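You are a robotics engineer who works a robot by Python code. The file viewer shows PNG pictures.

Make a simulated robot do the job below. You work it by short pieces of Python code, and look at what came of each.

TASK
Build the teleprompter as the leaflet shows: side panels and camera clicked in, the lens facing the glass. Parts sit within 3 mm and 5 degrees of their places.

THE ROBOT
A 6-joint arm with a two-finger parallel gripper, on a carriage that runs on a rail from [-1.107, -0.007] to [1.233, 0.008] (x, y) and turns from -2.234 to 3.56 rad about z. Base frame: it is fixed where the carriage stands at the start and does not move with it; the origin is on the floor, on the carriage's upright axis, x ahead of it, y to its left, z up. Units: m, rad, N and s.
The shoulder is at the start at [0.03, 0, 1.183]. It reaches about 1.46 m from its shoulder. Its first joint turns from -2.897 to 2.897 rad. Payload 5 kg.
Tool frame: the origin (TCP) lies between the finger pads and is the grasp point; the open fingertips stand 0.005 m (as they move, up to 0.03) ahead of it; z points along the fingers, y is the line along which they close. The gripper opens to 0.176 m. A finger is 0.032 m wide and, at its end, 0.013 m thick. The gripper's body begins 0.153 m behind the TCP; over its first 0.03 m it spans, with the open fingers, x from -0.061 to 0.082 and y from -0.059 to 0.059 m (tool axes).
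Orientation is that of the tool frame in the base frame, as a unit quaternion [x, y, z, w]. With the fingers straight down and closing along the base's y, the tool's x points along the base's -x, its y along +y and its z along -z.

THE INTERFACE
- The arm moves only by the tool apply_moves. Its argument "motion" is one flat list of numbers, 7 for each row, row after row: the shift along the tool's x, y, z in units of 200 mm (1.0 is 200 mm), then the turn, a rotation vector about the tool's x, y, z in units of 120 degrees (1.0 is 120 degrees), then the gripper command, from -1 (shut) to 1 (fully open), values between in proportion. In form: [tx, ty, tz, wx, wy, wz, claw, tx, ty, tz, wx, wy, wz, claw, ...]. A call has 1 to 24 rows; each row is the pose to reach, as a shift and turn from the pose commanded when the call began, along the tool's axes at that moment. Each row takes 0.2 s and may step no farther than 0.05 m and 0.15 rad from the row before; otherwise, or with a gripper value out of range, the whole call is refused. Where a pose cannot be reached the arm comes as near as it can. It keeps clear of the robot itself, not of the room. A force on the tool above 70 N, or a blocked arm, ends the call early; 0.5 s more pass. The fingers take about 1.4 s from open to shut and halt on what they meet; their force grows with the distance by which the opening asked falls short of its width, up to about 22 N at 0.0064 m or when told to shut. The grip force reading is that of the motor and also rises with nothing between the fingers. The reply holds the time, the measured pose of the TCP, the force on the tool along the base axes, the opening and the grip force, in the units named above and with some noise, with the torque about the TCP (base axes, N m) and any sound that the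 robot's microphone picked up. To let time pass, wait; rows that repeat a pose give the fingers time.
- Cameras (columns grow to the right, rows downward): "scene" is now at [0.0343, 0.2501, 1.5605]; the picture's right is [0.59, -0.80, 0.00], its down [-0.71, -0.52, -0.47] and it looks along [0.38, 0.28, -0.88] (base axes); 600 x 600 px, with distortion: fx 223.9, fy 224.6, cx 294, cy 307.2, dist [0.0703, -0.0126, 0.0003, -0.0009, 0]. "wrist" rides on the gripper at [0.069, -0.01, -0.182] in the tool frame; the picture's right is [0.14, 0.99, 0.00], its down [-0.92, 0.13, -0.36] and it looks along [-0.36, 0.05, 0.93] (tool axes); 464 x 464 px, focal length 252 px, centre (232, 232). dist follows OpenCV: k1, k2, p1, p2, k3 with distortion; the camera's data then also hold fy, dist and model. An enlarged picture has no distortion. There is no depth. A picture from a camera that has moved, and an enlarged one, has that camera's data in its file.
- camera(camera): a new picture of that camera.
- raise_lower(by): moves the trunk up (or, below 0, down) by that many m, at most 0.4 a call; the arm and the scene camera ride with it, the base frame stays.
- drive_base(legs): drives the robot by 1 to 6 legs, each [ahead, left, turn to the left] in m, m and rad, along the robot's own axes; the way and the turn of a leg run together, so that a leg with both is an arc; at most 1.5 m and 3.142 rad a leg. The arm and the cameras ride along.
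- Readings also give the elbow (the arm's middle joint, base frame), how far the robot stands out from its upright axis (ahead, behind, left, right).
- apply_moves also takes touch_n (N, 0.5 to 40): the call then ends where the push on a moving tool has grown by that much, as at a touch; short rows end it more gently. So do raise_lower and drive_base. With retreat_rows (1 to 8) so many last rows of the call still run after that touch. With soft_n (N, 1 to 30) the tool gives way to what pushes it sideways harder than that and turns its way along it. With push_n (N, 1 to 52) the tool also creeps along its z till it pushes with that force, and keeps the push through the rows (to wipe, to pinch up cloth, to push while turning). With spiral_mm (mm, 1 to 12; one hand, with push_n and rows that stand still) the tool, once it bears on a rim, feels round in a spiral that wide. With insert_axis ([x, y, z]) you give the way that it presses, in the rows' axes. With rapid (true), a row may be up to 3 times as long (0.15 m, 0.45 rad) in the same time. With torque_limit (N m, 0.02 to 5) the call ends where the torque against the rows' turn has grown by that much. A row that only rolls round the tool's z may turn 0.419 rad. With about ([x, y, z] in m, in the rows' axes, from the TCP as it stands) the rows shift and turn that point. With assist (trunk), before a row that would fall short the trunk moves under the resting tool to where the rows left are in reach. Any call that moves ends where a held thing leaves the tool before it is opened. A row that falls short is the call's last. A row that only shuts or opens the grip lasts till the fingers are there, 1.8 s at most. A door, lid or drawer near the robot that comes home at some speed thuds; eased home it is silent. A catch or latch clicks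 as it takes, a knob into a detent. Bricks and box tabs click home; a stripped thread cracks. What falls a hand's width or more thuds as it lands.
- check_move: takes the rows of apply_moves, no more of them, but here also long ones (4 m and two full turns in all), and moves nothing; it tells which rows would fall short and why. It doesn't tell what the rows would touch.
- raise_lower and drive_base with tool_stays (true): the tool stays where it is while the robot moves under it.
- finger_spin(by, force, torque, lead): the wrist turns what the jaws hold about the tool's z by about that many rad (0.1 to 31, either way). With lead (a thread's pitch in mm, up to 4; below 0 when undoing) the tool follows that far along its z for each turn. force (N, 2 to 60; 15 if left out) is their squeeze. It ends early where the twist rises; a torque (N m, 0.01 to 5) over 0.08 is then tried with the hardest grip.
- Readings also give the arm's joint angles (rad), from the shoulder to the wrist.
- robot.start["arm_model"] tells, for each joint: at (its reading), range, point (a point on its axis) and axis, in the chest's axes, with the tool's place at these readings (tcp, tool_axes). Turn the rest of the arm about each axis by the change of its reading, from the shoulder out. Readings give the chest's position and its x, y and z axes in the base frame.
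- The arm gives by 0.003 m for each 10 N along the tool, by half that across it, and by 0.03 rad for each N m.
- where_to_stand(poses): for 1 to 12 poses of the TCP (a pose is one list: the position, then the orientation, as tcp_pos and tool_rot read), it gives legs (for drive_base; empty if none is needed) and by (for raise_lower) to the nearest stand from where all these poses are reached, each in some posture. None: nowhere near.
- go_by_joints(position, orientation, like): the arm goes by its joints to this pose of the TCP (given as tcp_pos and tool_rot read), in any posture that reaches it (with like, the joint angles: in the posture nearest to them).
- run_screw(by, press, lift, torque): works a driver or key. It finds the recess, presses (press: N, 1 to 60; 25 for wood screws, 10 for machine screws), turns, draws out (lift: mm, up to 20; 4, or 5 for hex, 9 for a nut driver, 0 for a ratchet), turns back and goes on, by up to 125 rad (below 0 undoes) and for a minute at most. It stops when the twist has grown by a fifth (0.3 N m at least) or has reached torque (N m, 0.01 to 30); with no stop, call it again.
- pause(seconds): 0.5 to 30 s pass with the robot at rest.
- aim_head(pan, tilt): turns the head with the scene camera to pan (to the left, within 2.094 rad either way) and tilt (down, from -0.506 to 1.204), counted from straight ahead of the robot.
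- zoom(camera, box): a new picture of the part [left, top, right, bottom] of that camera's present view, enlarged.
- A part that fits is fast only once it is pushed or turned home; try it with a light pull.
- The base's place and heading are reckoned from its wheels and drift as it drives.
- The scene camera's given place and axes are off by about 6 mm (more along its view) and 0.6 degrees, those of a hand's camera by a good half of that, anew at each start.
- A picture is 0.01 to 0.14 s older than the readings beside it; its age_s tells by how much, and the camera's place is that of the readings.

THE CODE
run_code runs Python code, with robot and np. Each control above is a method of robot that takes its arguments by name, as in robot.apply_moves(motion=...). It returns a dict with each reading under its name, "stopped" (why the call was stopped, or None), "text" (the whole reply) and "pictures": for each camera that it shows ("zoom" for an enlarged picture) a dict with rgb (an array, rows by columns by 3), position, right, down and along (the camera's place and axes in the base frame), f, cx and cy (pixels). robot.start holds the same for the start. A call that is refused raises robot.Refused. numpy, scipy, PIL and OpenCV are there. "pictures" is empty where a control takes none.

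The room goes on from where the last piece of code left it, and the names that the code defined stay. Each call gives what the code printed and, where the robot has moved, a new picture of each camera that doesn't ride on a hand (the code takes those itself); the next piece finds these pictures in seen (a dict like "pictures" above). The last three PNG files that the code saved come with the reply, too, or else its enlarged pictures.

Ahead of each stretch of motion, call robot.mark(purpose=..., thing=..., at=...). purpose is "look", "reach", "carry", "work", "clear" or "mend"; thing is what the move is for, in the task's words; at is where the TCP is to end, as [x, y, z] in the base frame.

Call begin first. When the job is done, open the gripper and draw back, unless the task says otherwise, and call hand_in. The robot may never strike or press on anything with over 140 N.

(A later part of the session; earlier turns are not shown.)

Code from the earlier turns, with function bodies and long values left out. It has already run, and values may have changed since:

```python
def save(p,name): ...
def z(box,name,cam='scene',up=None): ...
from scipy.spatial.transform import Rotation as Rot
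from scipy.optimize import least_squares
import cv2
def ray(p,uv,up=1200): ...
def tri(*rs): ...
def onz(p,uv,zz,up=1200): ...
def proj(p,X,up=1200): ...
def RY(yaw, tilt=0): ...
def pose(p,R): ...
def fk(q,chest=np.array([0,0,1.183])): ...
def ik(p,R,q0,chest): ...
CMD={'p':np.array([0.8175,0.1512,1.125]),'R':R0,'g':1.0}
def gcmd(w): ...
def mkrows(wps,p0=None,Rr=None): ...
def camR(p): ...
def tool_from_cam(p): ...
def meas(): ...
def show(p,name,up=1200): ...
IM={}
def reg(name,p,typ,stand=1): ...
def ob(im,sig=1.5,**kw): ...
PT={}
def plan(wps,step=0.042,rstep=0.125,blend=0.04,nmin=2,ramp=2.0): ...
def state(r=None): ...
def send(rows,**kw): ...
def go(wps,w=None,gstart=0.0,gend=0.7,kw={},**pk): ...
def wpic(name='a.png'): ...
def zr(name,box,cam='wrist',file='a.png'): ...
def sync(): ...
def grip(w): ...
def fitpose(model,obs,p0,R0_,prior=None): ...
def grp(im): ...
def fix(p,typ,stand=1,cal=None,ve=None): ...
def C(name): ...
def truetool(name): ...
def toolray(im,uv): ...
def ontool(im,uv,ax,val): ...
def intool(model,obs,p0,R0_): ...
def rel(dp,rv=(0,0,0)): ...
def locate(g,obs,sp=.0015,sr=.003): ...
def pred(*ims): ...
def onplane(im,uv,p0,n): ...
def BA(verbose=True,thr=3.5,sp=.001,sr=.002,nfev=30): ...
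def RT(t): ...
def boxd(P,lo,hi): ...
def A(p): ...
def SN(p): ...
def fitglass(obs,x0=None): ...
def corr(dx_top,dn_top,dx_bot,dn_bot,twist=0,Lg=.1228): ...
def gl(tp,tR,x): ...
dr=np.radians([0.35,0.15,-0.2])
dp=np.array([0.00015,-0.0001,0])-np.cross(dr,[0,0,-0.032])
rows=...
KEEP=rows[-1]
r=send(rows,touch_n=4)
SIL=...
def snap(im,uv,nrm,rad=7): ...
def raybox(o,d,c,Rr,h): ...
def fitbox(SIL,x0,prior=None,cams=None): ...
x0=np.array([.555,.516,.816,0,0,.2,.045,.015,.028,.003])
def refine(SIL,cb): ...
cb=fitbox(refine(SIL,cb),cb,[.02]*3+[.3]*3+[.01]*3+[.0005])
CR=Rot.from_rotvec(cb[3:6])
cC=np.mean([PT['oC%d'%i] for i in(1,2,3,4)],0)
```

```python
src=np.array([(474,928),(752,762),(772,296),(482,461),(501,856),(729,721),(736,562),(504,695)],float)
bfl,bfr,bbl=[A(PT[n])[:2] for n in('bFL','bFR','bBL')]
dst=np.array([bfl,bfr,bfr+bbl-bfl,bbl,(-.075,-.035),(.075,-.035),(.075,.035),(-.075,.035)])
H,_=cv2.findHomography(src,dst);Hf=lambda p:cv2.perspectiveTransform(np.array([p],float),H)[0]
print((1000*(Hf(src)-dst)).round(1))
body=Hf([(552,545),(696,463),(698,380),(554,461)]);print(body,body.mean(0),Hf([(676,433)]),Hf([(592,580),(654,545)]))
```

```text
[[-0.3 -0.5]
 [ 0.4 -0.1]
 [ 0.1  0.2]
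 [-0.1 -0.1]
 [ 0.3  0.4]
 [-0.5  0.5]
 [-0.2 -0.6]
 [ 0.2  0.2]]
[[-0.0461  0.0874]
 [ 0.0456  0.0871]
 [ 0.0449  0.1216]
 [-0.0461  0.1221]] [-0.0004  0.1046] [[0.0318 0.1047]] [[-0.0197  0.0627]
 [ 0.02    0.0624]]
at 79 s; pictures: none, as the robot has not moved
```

```python
CMD['p']=np.array([0.4956,0.3543,0.9398]);CMD['R']=KEEP[1]
robot.mark(purpose='clear',thing='lid',at=[0.4956,0.3543,0.98])
r=send([(*rel((0,0,-0.0005)),gcmd(0.028)),(*rel((0,0,-0.0005)),gcmd(0.036))])
cy=12.2;cc=cb[:3]
robot.mark(purpose='reach',thing='camera',at=[float(cc[0]),float(cc[1]),0.84])
x,y=CMD['p'][:2]
wps=[((x,y,0.985),RY(2)),((0.535,0.47,0.995),RY(65)),((cc[0],cc[1],0.955),RY(90+cy-4)),((cc[0],cc[1],0.905),RY(90+cy)),((cc[0],cc[1],0.84),RY(90+cy))]
rows=plan(wps,blend=0.03,ramp=2.5);print(len(rows),robot.check_move(motion=mkrows([(p,R,0) for p,R in rows]))['text'])
tips=np.array([[sx*.019,sy*k,zz] for sx in(-1,1) for sy in(-1,1) for k,zz in((.056,.028),(.07,.028),(.088,-.01))])
print([round(1000*boxd(p+R.apply(tips),(0.41,0.302,.78),(0.58,0.407,.914))) for p,R in rows])
r=go(wps,w=0.112,gstart=0.15,gend=0.55,blend=0.03,ramp=2.5);print(r['tcp_pos'])
wpic()
zr('V28a',[120,100,360,340],file='b.png');zr('S28',[385,215,475,305],cam='scene',file='c.png');pred('V28a')
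```

```text
stopped: None | t 79.7 F [0.6, 0.3, -0.5] T [0.01, 0.0, 0.03] w 0.0355 gf 0.0 q [-0.162, 0.698, 0.0, 1.899, 0.009, 0.546, 0.475]
   ["joints allow a turn about the tool's z of: [2.443, -3.491]"]
  tcp [0.4962 0.3542 0.9392] err mm [ 0.61 -0.12 -0.1 ] rot err mrad [-3.8  0.3  2.8]
19 every row is in reach
[11, 35, 43, 46, 47, 48, 49, 50, 51, 50, 53, 60, 70, 82, 80, 75, 72, 72, 72]
stopped: None | t 83.9 F [0.1, 0.0, -0.1] T [0.03, -0.05, -0.02] w 0.1114 gf 0.0 q [-0.295, 0.953, 0.0, 1.546, 0.003, 0.648, -1.162]
   ["joints allow a turn about the tool's z of: [4.189, -1.745]"]
  tcp [0.5569 0.5155 0.8403] err mm [-0.27 -0.84  0.26] rot err mrad [-0.6  5.1 -2.2]
[0.5572, 0.5156, 0.8397]
V28a  btn=(367,650) lc2=(53,496) lh2=(19,399) oC2=(1148,557) oC3=(1006,298) oC4=(921,476)
at 84 s; pictures: scene, a.png, b.png, c.png
```

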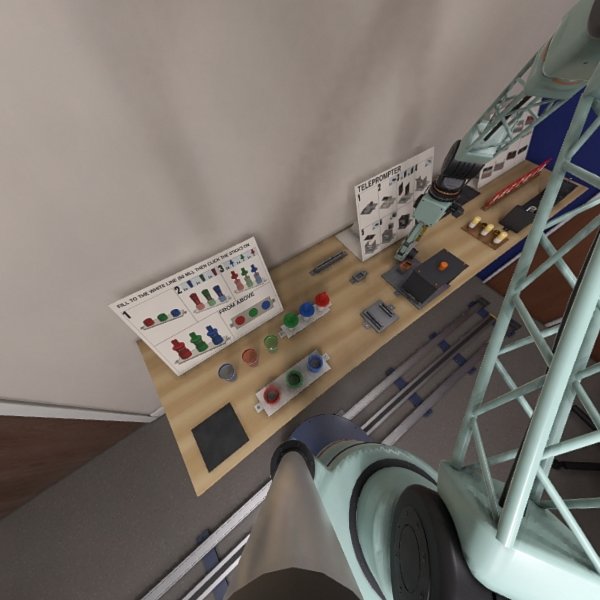

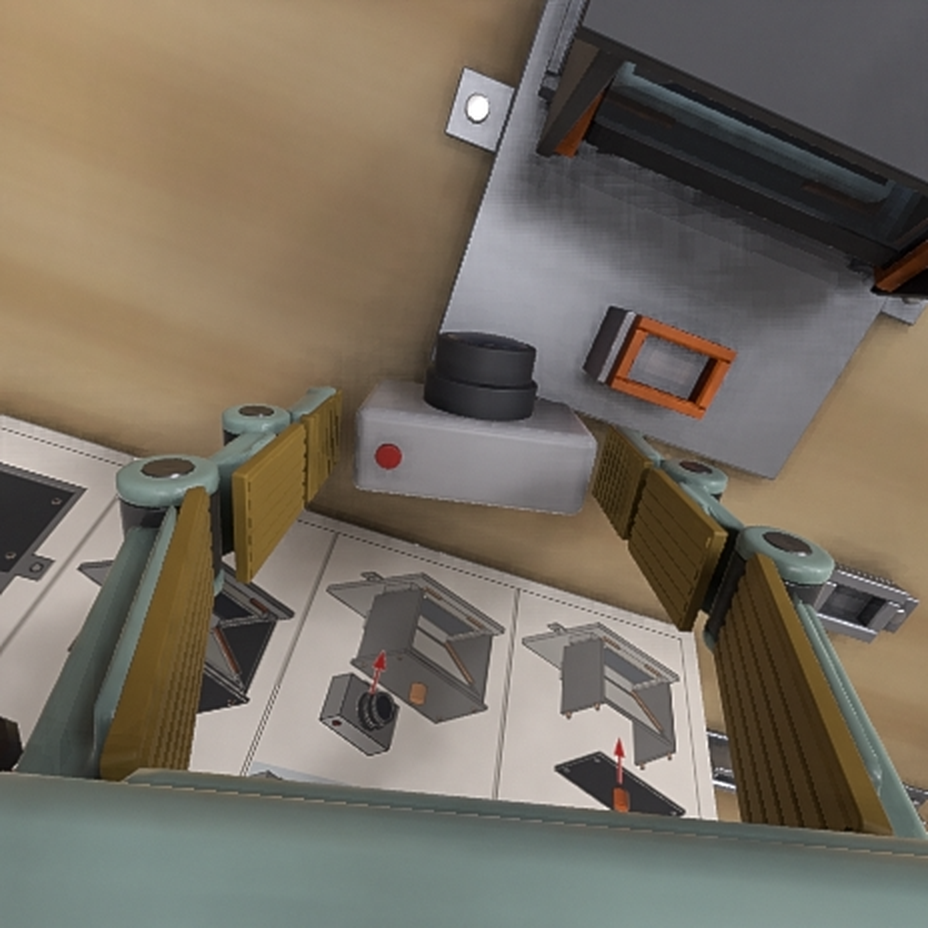

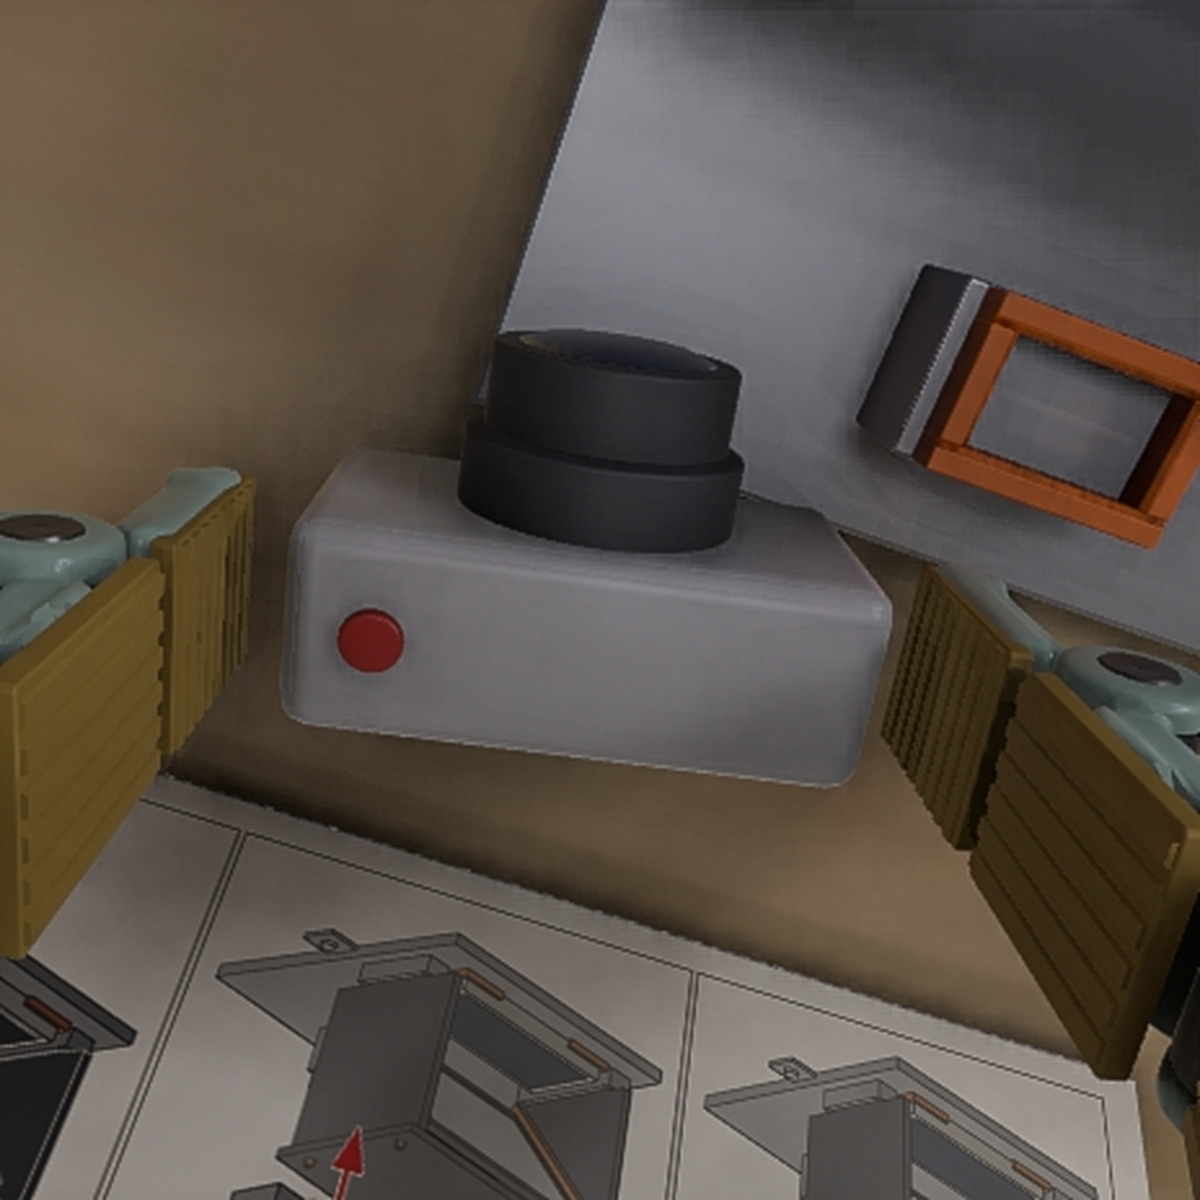

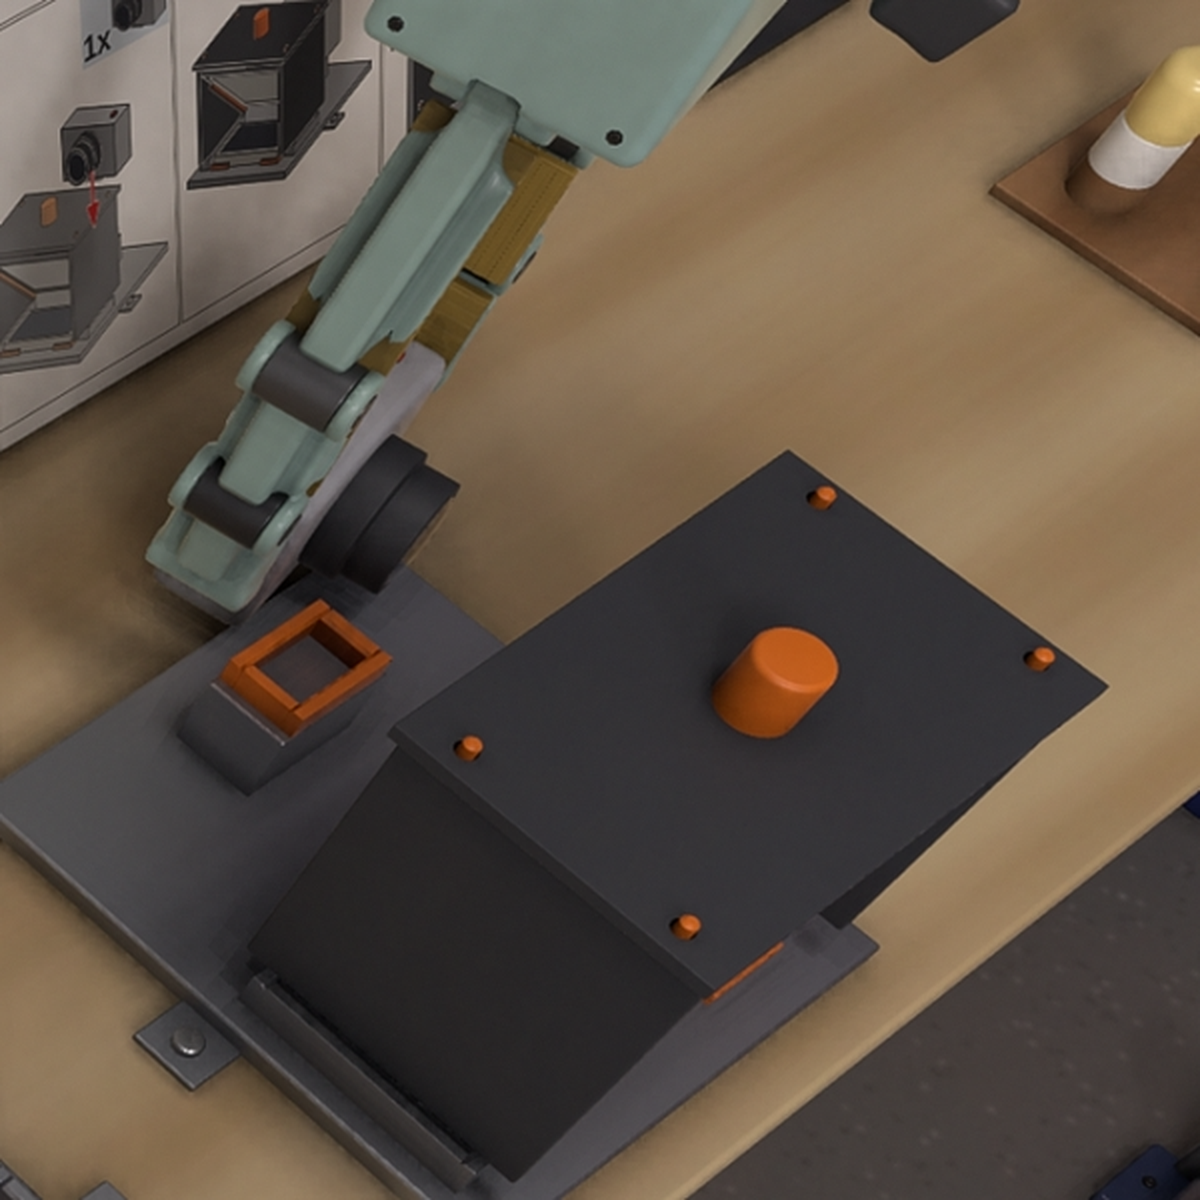

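```python
zr('V28b',[215,30,425,240],file='a.png');pred('V28b')
r=grip(0)
zr('V29a',[160,140,320,300],file='b.png');
```

```text
V28b  kL2=(1072,361) kR2=(693,193) sR=(132,149) kRb=(471,109) oC1=(873,843) oC2=(769,1037) oC3=(607,741) oC4=(510,944) oR2=(432,136) oR4=(315,86) eRl=(419,224) eRu=(406,290)
stopped: None | t 85.0 F [-0.2, -0.4, 0.8] T [0.01, -0.05, 0.0] w 0.0917 gf 21.1 q [-0.295, 0.951, 0.0, 1.548, 0.002, 0.642, -1.162]
   ['mean force: [0.14, -0.03, 0.0]', "joints allow a turn about the tool's z of: [4.189, -1.745]"]
  tcp [0.5572 0.5161 0.8399] err mm [ 0.02 -0.19 -0.06] rot err mrad [ 1.7  2.1 -3. ]
at 85 s; pictures: scene, a.png, b.png
```

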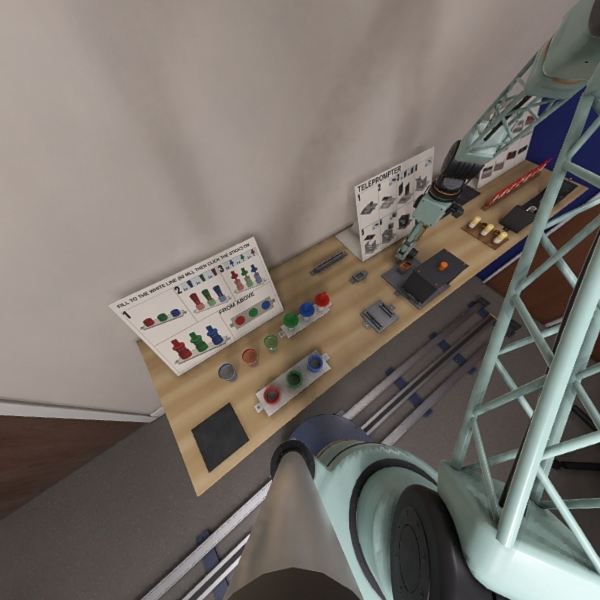

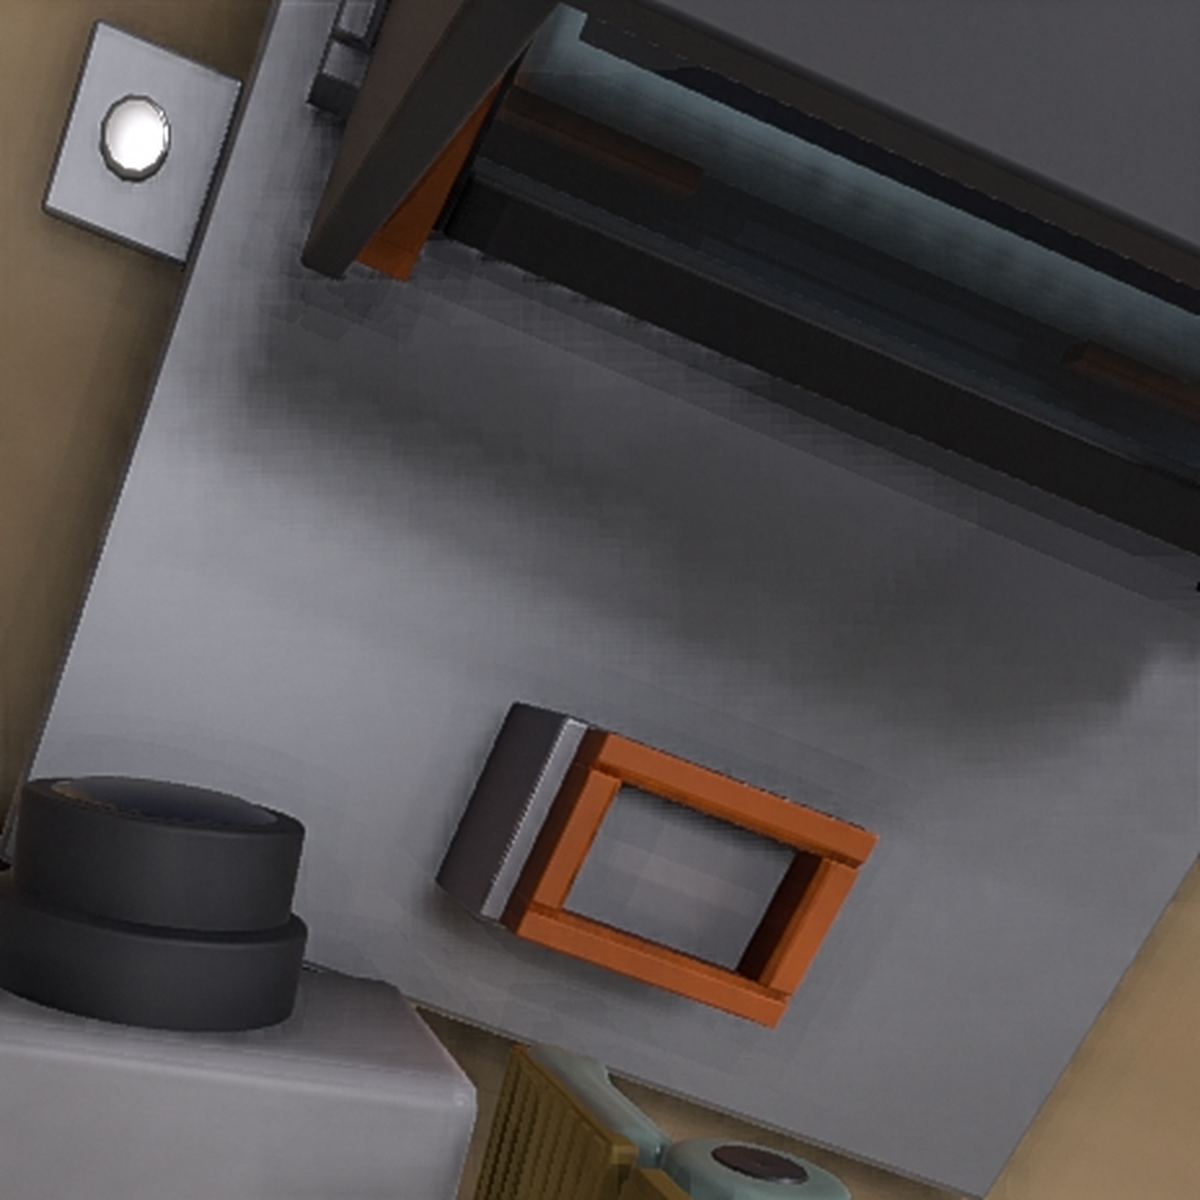

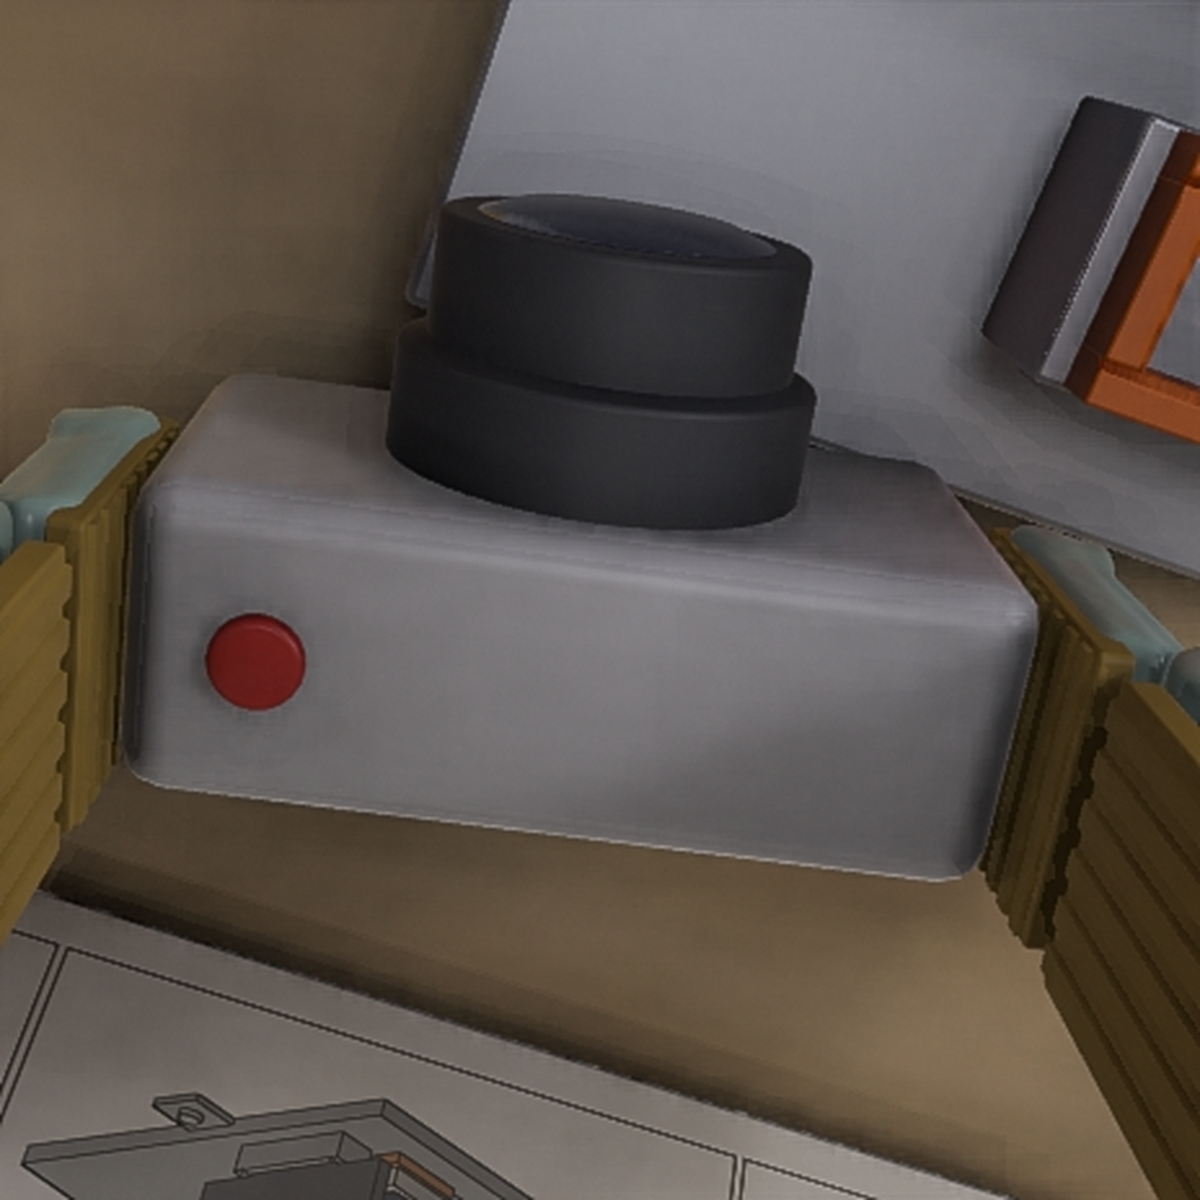

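```python
locate('V28',[('V28b',n,uv) for n,uv in dict(sR=(134,135),oC1=(881,835),oC2=(775,1029),oC3=(612,731),oC4=(515,934),eRu=(408,280)).items()]+[('V28a','btn',(371,641))])
SIL['V28a']=[(400,737),(600,760),(800,785),(287,620),(325,490),(400,452),(855,556),(872,700)]
cb=fitbox(refine(SIL,cb),cb,[.02]*3+[.3]*3+[.01]*3+[.0005]);CR=Rot.from_rotvec(cb[3:6]);print(cb,CR.as_euler('xyz',degrees=True),'button',CR.inv().apply(PT['btn']-cb[:3]))
BTN=CR.inv().apply(PT['btn']-cb[:3])
def fitcam(SILn,btns,c0,R0_):
    x=np.r_[c0,R0_.as_rotvec(),cb[6:]]
    for it in range(2):
        S=refine(SILn,x) if it else SILn
        R_=[ray(C(im),uv) for im in S for uv in S[im]]
        def f(y):
            Rr=Rot.from_rotvec(y[3:6])
            out=[(raybox(o,d,y[:3],Rr,cb[6:9]-cb[9])-cb[9])/0.0002 for o,d in R_]
            for im,uv in btns: out+=list((proj(C(im),y[:3]+Rr.apply(BTN))-uv)/2)
            return np.r_[out,(y[3:6]-R0_.as_rotvec())/0.03]
        s=least_squares(f,x[:6],x_scale=.001,loss='soft_l1');x[:6]=s.x
    print('res',s.fun.round(1));return x[:3],Rot.from_rotvec(x[3:6])
S29={'V29a':[(300,803),(550,833),(850,868),(195,420),(290,378),(350,384),(975,525),(1005,565),(126,680),(1012,750)]}
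pp,pR=fitcam(S29,[('V29a',(256,662))],cb[:3],CR);tp,tR=truetool('V29a')
Ca=tR.inv().apply(pp-tp);Cb=tR.inv()*pR;print('in tool',Ca,(Cb*RY(90)).as_rotvec(degrees=True))
```

```text
view V28 [ 0.1  1.3 -0.2  1.1 -0.2 -1. ] res [ 0.9  2.2 -1.6 -1.7 -0.3 -0.3  0.2 -0.3 -0.5  1.3  2.4 -2.4 -1.2  1.7]
res mm [ 0.1  0.2  0.3  0.  -0.  -0.   0.   0.1  0.2 -0.2 -0.2 -0.2 -0.1 -0.  -0.   0.2  0.2 -0.2 -0.3 -0.2  0.1  0.   0.   0.1 -0.  -0.1 -0.2 -0.1 -0.2 -0.2  0.2
 -0.2 -0.4 -0.2  0.3  0.2 -0.8 -0.4  0.2  0.1  0.6 -0.  -0.9  0.1  0.2  0.3  0.1  0.1  0.1  0.1  0.   0.  -0.  -0.1  0.   0.  -0.1  0.2]
[0.5571 0.5163 0.8167 0.0009 0.008  0.2114 0.0458 0.0169 0.0278 0.0043] [ 0.0987  0.4473 12.1125] button [0.0318 0.0001 0.0292]
res [ 0.5  0.  -0.4 -0.1 -0.   0.2 -0.1 -0.4  0.   0.3  0.   0.3  0.2 -0.2 -0.1]
in tool [ 0.0005 -0.0002  0.0233] [ 0.0294 -0.2856  0.11  ]
at 85 s; pictures: none, as the robot has not moved
```

```python
Rc=RY(90.5);tg=np.r_[cC[:2],0]-Rc.apply([Ca[0],Ca[1],0]);print(tg)
robot.mark(purpose='carry',thing='camera',at=[float(tg[0]),float(tg[1]),0.876])
x,y=CMD['p'][:2]
r=go([((x,y,0.905),CMD['R']),((tg[0],tg[1],0.905),Rc),((tg[0],tg[1],0.8895),Rc)],step=0.02,rstep=0.06,blend=0.02,ramp=2.5);print(r['tcp_pos'])
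wpic()
zr('V30a',[160,140,320,300],file='b.png');zr('S30',[375,215,465,305],cam='scene',file='c.png');pred('V30a')
```

```text
[0.4941 0.4597 0.    ]
stopped: None | t 87.5 F [0.2, 0.7, -1.5] T [0.05, -0.04, -0.01] w 0.0917 gf 21.5 q [-0.284, 0.81, 0.0, 1.777, -0.005, 0.555, -0.962]
   ["joints allow a turn about the tool's z of: [3.84, -1.92]"]
  tcp [0.4941 0.459  0.8896] err mm [ 0.04 -0.62  0.07] rot err mrad [-1.6  0.9 -0.1]
[0.4955, 0.4603, 0.889]
V30a  bBL=(1089,726) oC1=(730,429) oC2=(695,634) oC3=(429,388) oC4=(402,596) oL4=(1110,82) eRu=(126,6)
at 87 s; pictures: scene, a.png, b.png, c.png
```

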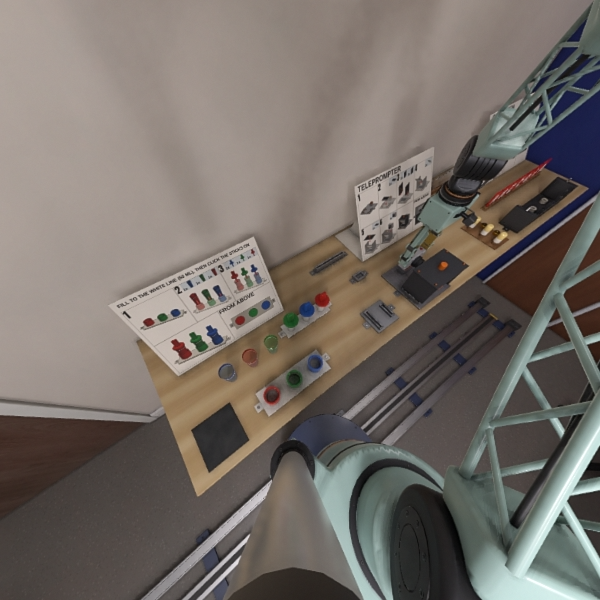

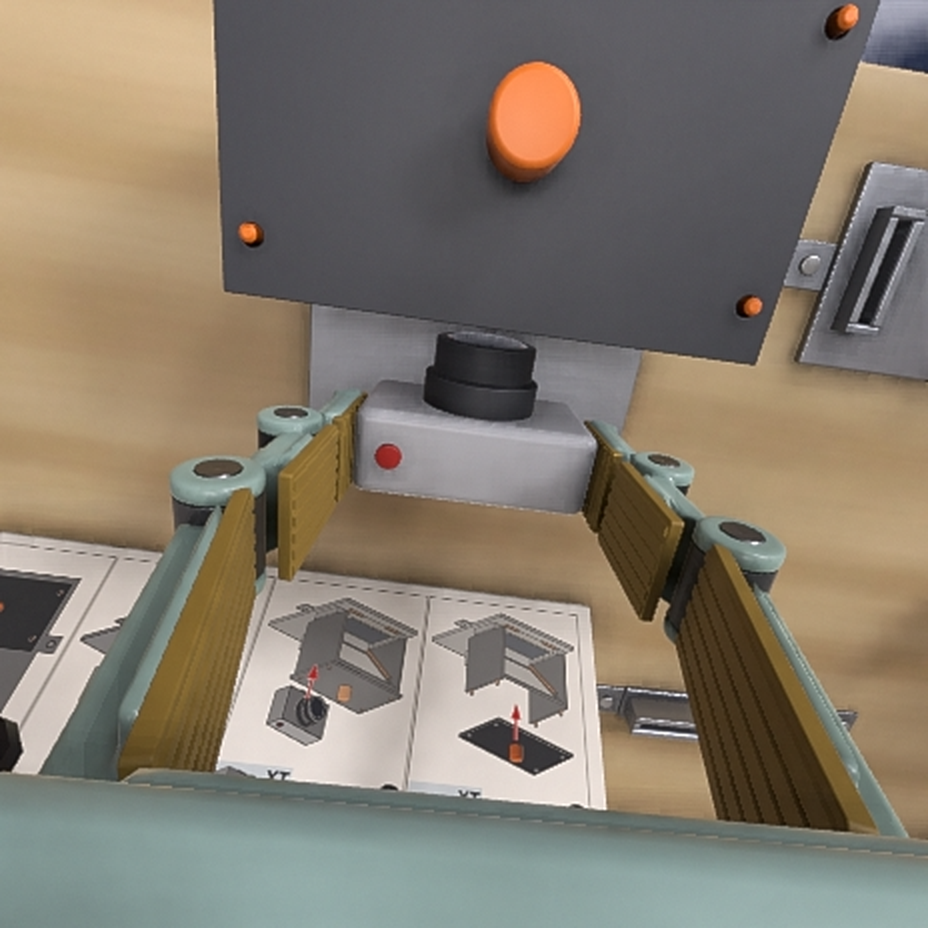

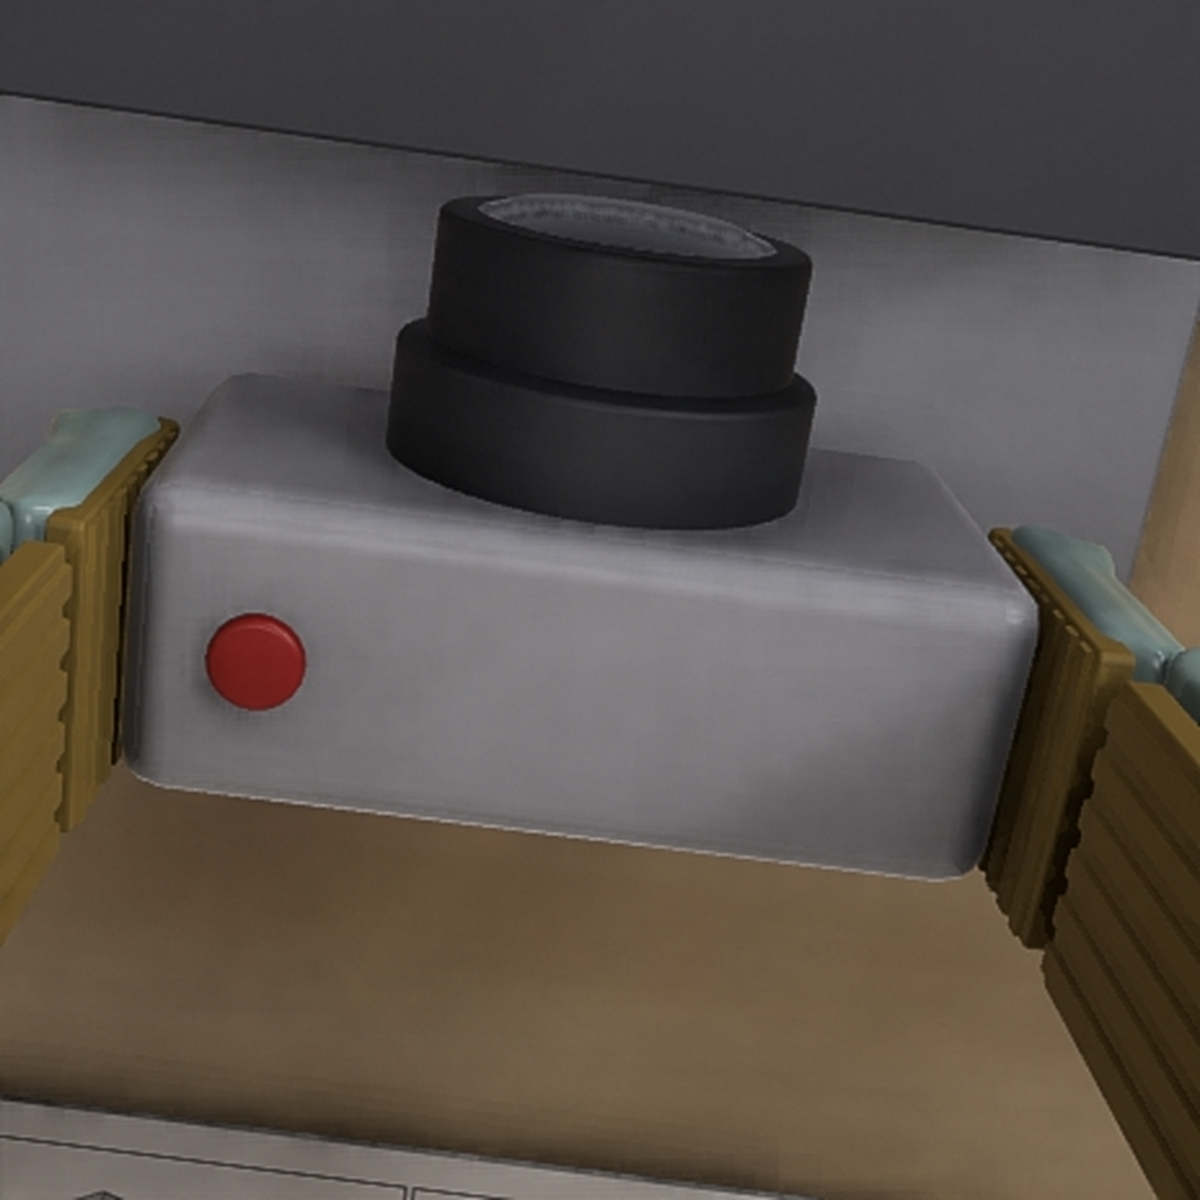

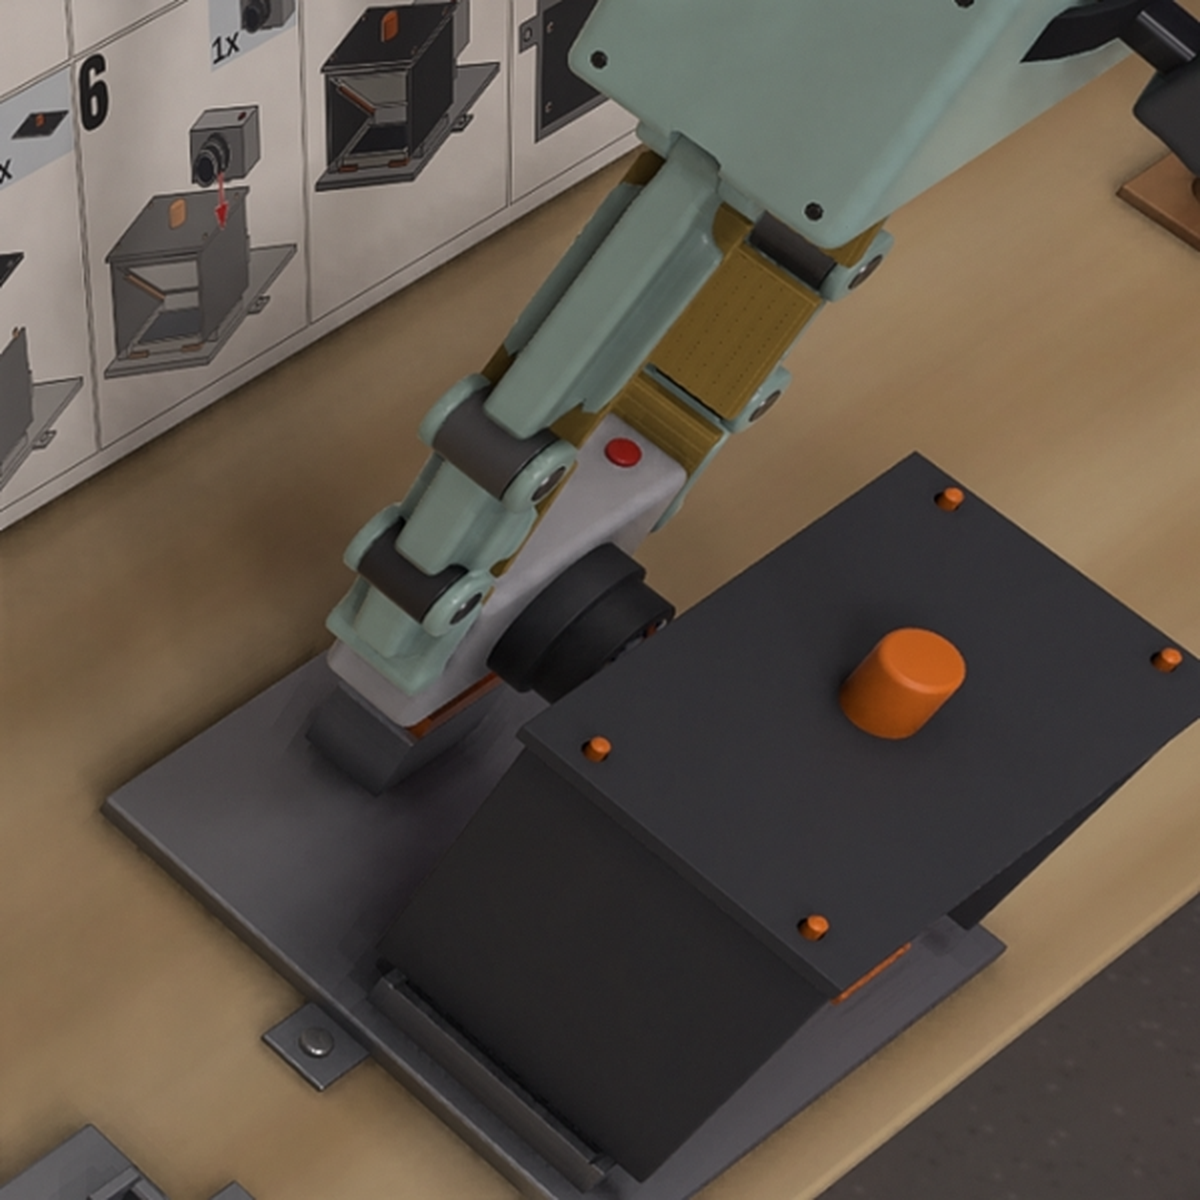

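```python
zr('V30b',[290,0,464,174],file='a.png');zr('V30c',[100,60,240,200],file='b.png');zr('V30d',[280,290,440,450],file='c.png');pred('V30b','V30c','V30d','S30')
```

```text
V30b  bFL=(455,290) rsR=(793,917) sL=(331,1062) kLa=(227,393) kLb=(111,903) oL1=(397,413) oL2=(233,1057) oL3=(277,392) oL4=(124,1041) qLb=(603,1066) qLf=(930,64)
V30c  kR2=(1001,481) sR=(385,564) kRb=(725,453) oC3=(1004,1130) oR2=(671,506) oR4=(527,485) Mbi=(296,714) Mbo=(225,708) qRb=(205,484) eRl=(679,603) eRu=(659,693)
V30d  gs1=(1055,553) gs2=(172,459) g2=(569,1167) g4=(557,1189)
S30  bBL=(108,798) bFR=(1005,946) btn=(516,351) kL1=(708,1094) kL2=(541,949) kR1=(837,995) kR2=(671,856) knob=(835,305) lc1=(785,554) lc2=(530,371) lc3=(1074,323) lc4=(820,157) lh1=(759,511) lh2=(585,388) lh3=(1018,307) lh4=(845,194) pLb=(44,1090) pRb=(245,950) pRf=(457,1142) ph1=(1165,635) ph2=(1062,523) sL=(317,1040) sR=(762,719) kLa=(639,1152) kLb=(466,1000) kRa=(909,945) kRb=(734,803) oC1=(431,721) oC2=(358,659) oC3=(520,660) oC4=(447,599) oL1=(601,1172) oL2=(381,977) oL3=(639,1144) oL4=(419,950) oR1=(895,894) oR2=(739,768) oR3=(930,869) oR4=(773,743) Rbi=(182,935) Rbo=(197,924) Rfo=(495,1195) Mbi=(887,487) Mbo=(898,479) Mfi=(1190,715) qRb=(954,494) qRf=(1170,655) Nfi=(852,975) Nfo=(838,986) eRl=(713,744) eRu=(703,705) mRl=(1050,755) qLb=(599,743) qLf=(818,922)
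at 87 s; pictures: a.png, b.png, c.png
```

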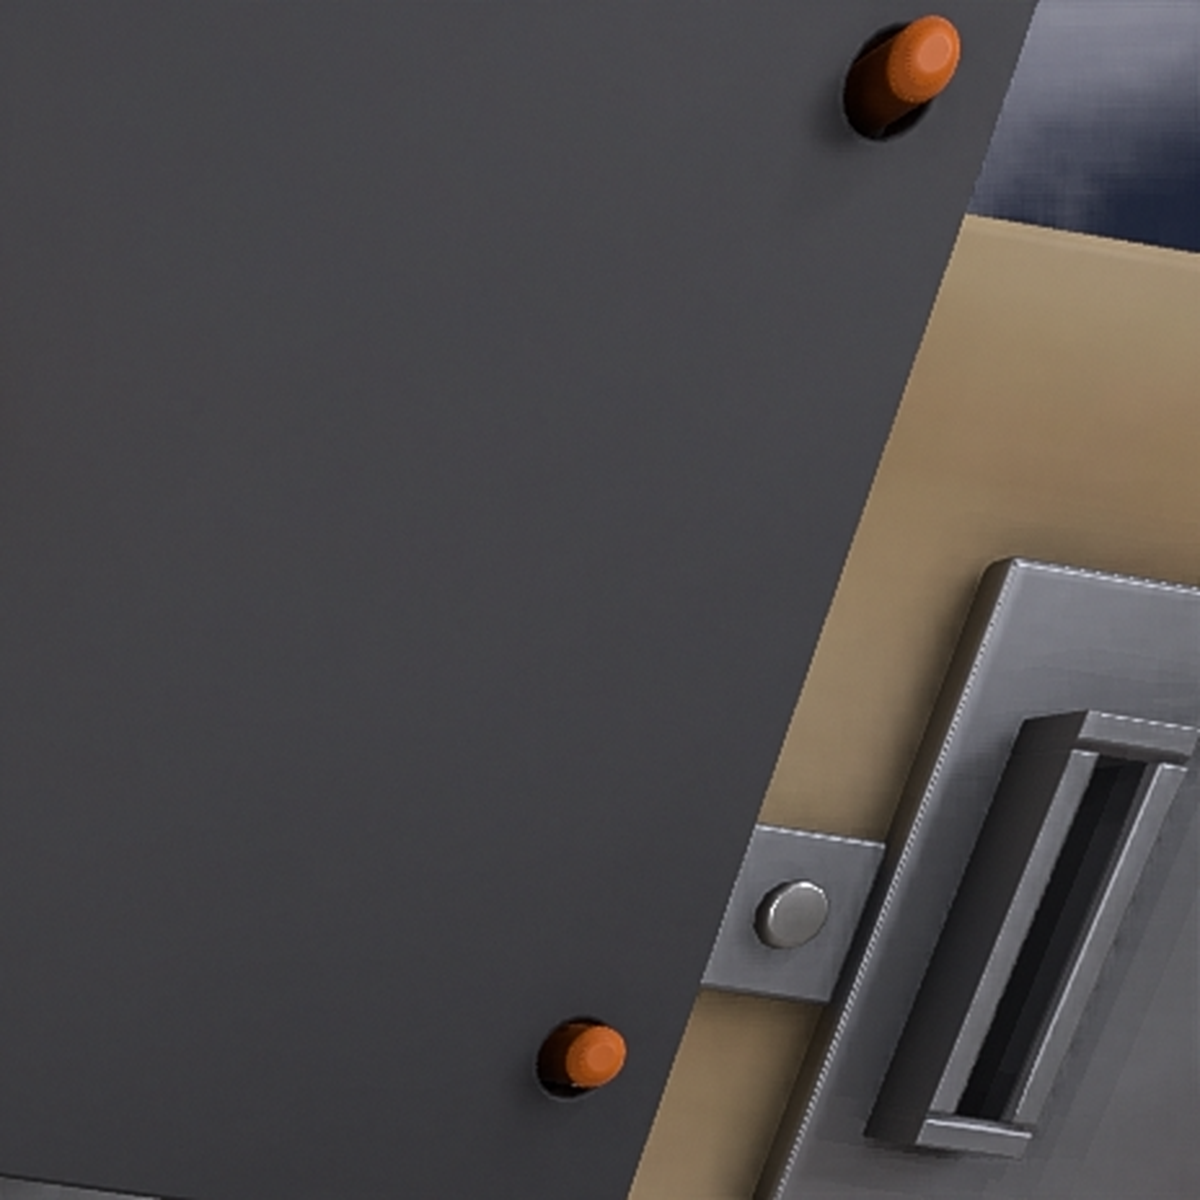

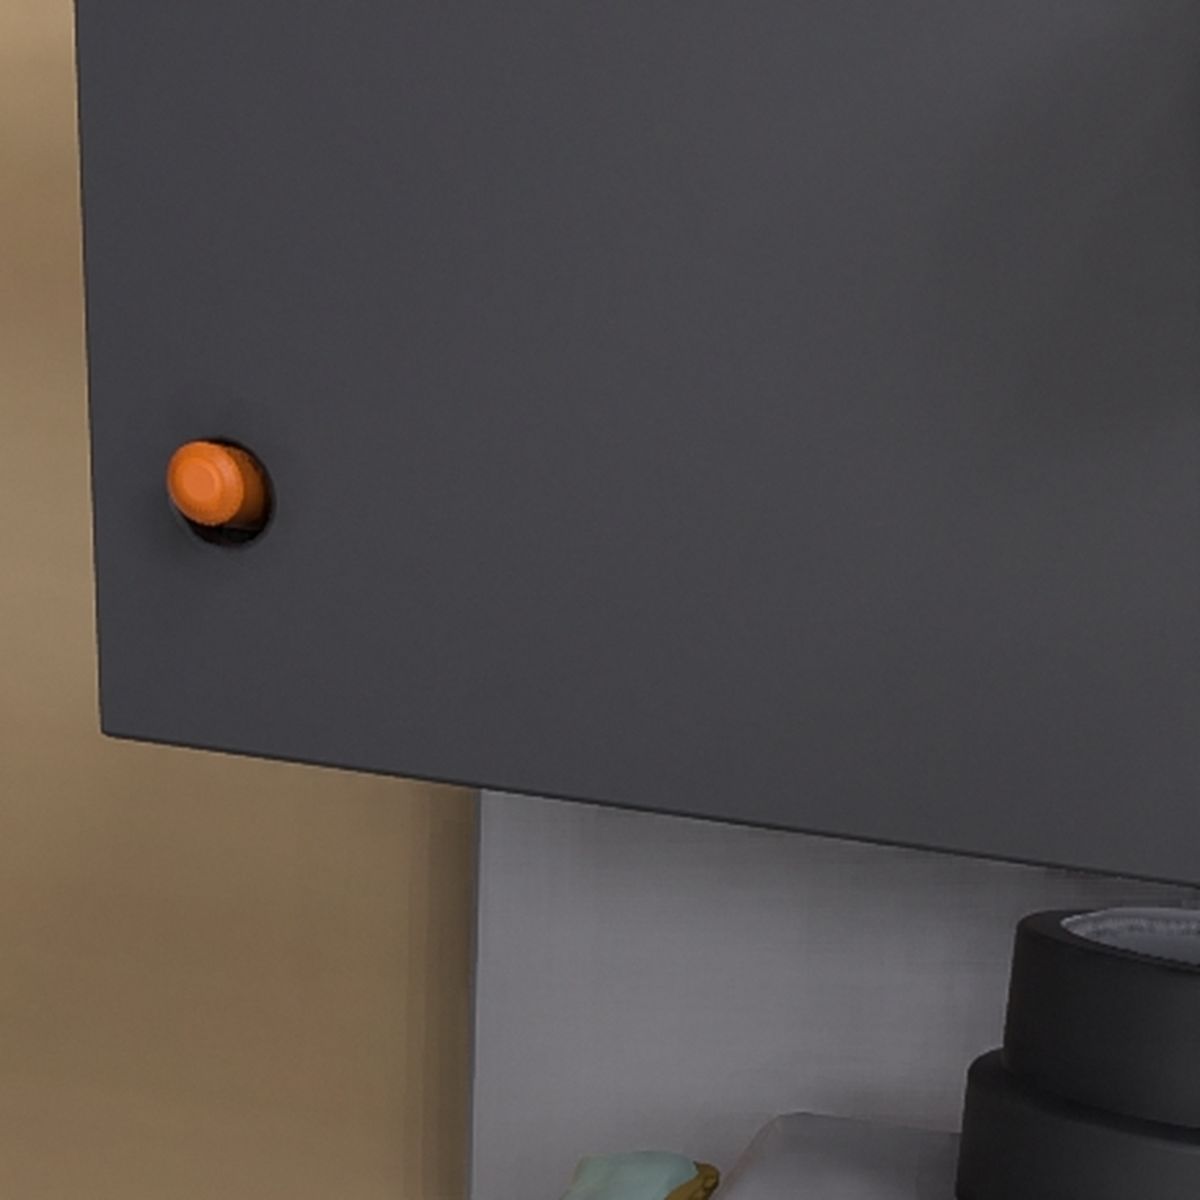

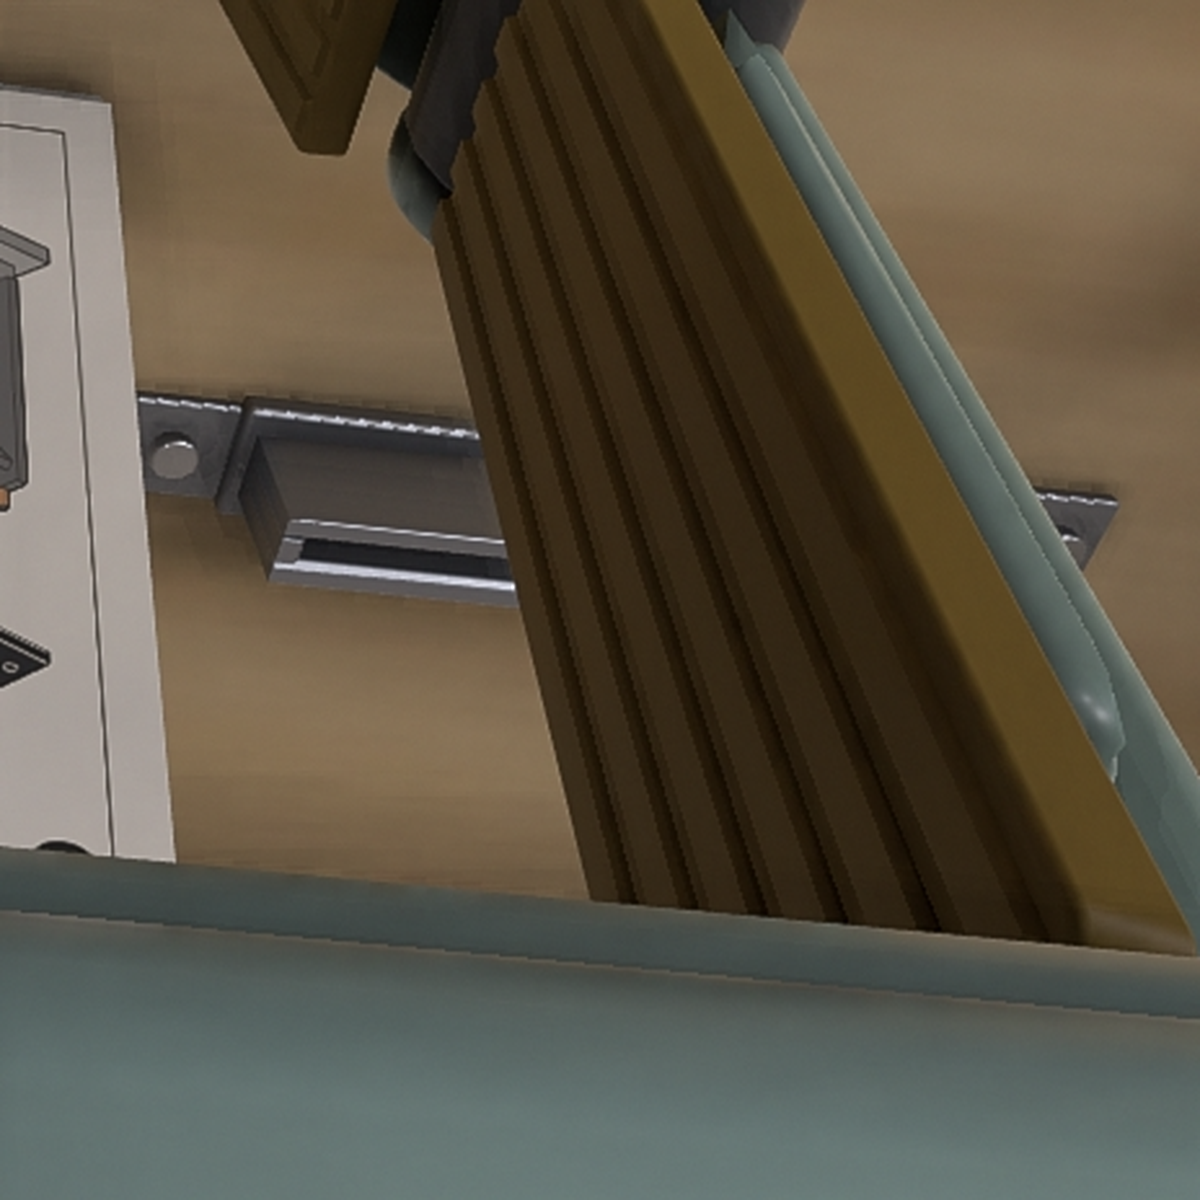

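```python
locate('V30',[('V30b','qLf',(933,51)),('V30b','qLb',(601,1054)),('V30b','rsR',(797,913)),('V30c','qRb',(200,480)),('V30d','gs2',(174,458))])
tp,tR=truetool('V30a');pp=tp+tR.apply(Ca);pR=tR*Cb
foot=pp+pR.apply([0,0,-0.0367]);print('body',pp,pR.as_euler('xyz',degrees=True),'foot',foot,'socket',cC,'offset mm',1000*(cC-foot))
print('scene check button',proj(C('S30'),pp+pR.apply(BTN)),'seen (623,452)')
```

```text
view V30 [-0.2  0.5 -0.1  0.5 -2.2 -1.5] res [-1.8  0.3  2.9  4.7 -0.4 -1.5 -0.3 -1.8  0.9 -0.2]
body [0.4942 0.4589 0.8662] [ 0.2192 -0.1058  0.2964] foot [0.4942 0.4591 0.8295] socket [0.4943 0.4591 0.8242] offset mm [ 0.0293  0.0387 -5.3066]
scene check button [622.274  451.7036] seen (623,452)
at 87 s; pictures: none, as the robot has not moved
```

```python
robot.mark(purpose='work',thing='camera',at=[0.4941,0.4597,0.876])
dr=np.radians([-0.15,0.1,0.2]);dp=np.zeros(3)
zs=[0.003,0.0055,0.008,0.0105,0.0125,0.0145,0.0165,0.0185]
rows=[(*rel(dp*min(1,k/2)+[0,0,-zz],dr*min(1,k/2)),-1.0) for k,zz in enumerate(zs,1)];KEEP=rows[-1]
r=send(rows,touch_n=6)
print(r['text'])
```

```text
stopped: stopped in row 8: the force on the tool changed by as much as was asked; the commanded pose now lies on the row's line, as far along as the tool got | t 89.6 F [0.7, 0.6, -3.9] T [0.03, 0.13, 0.04] w 0.0917 gf 21.4 q [-0.284, 0.827, 0.0, 1.775, -0.003, 0.541, -0.965]
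   ["joints allow a turn about the tool's z of: [3.84, -1.92]", 'heard: snap', "stopped in row 8: the force on the tool changed by as much as was asked; the commanded pose now lies on the row's line, as far along as the tool got"]
  tcp [0.4926 0.4603 0.8749] err mm [0. 0. 0.] rot err mrad [0. 0. 0.]
t: 89.6
tcp_pos: [0.4947, 0.4593, 0.8768]
tool_rot: [0.71, -0.705, 0.0, 0.001]
force: [0.7, 0.6, -3.9]
torque: [0.03, 0.13, 0.04]
grip_width: 0.0917
gripper_force: 21.4
joint angles: [-0.284, 0.827, 0.0, 1.775, -0.003, 0.541, -0.965]
elbow: [0.2678, 0.2993, 1.5898]
joints allow a turn about the tool's z of: [3.84, -1.92]
trunk travel left (down, up): [-0.15, 0.2]
robot x, y, heading: [-0.1763, -0.0037, 0.322]
stands out: [1.601, 1.141, 0.493, 0.645]
chest position: [-0.1797, -0.0003, 1.1826]
chest axes: [[0.947, 0.3212, -0.0001], [-0.3212, 0.947, 0.0], [0.0001, 0.0001, 1.0]]
head pan, tilt: [0.635, 1.077]
heard: snap
stopped in row 8: the force on the tool changed by as much as was asked; the commanded pose now lies on the row's line, as far along as the tool got
at 90 s; pictures: scene
```

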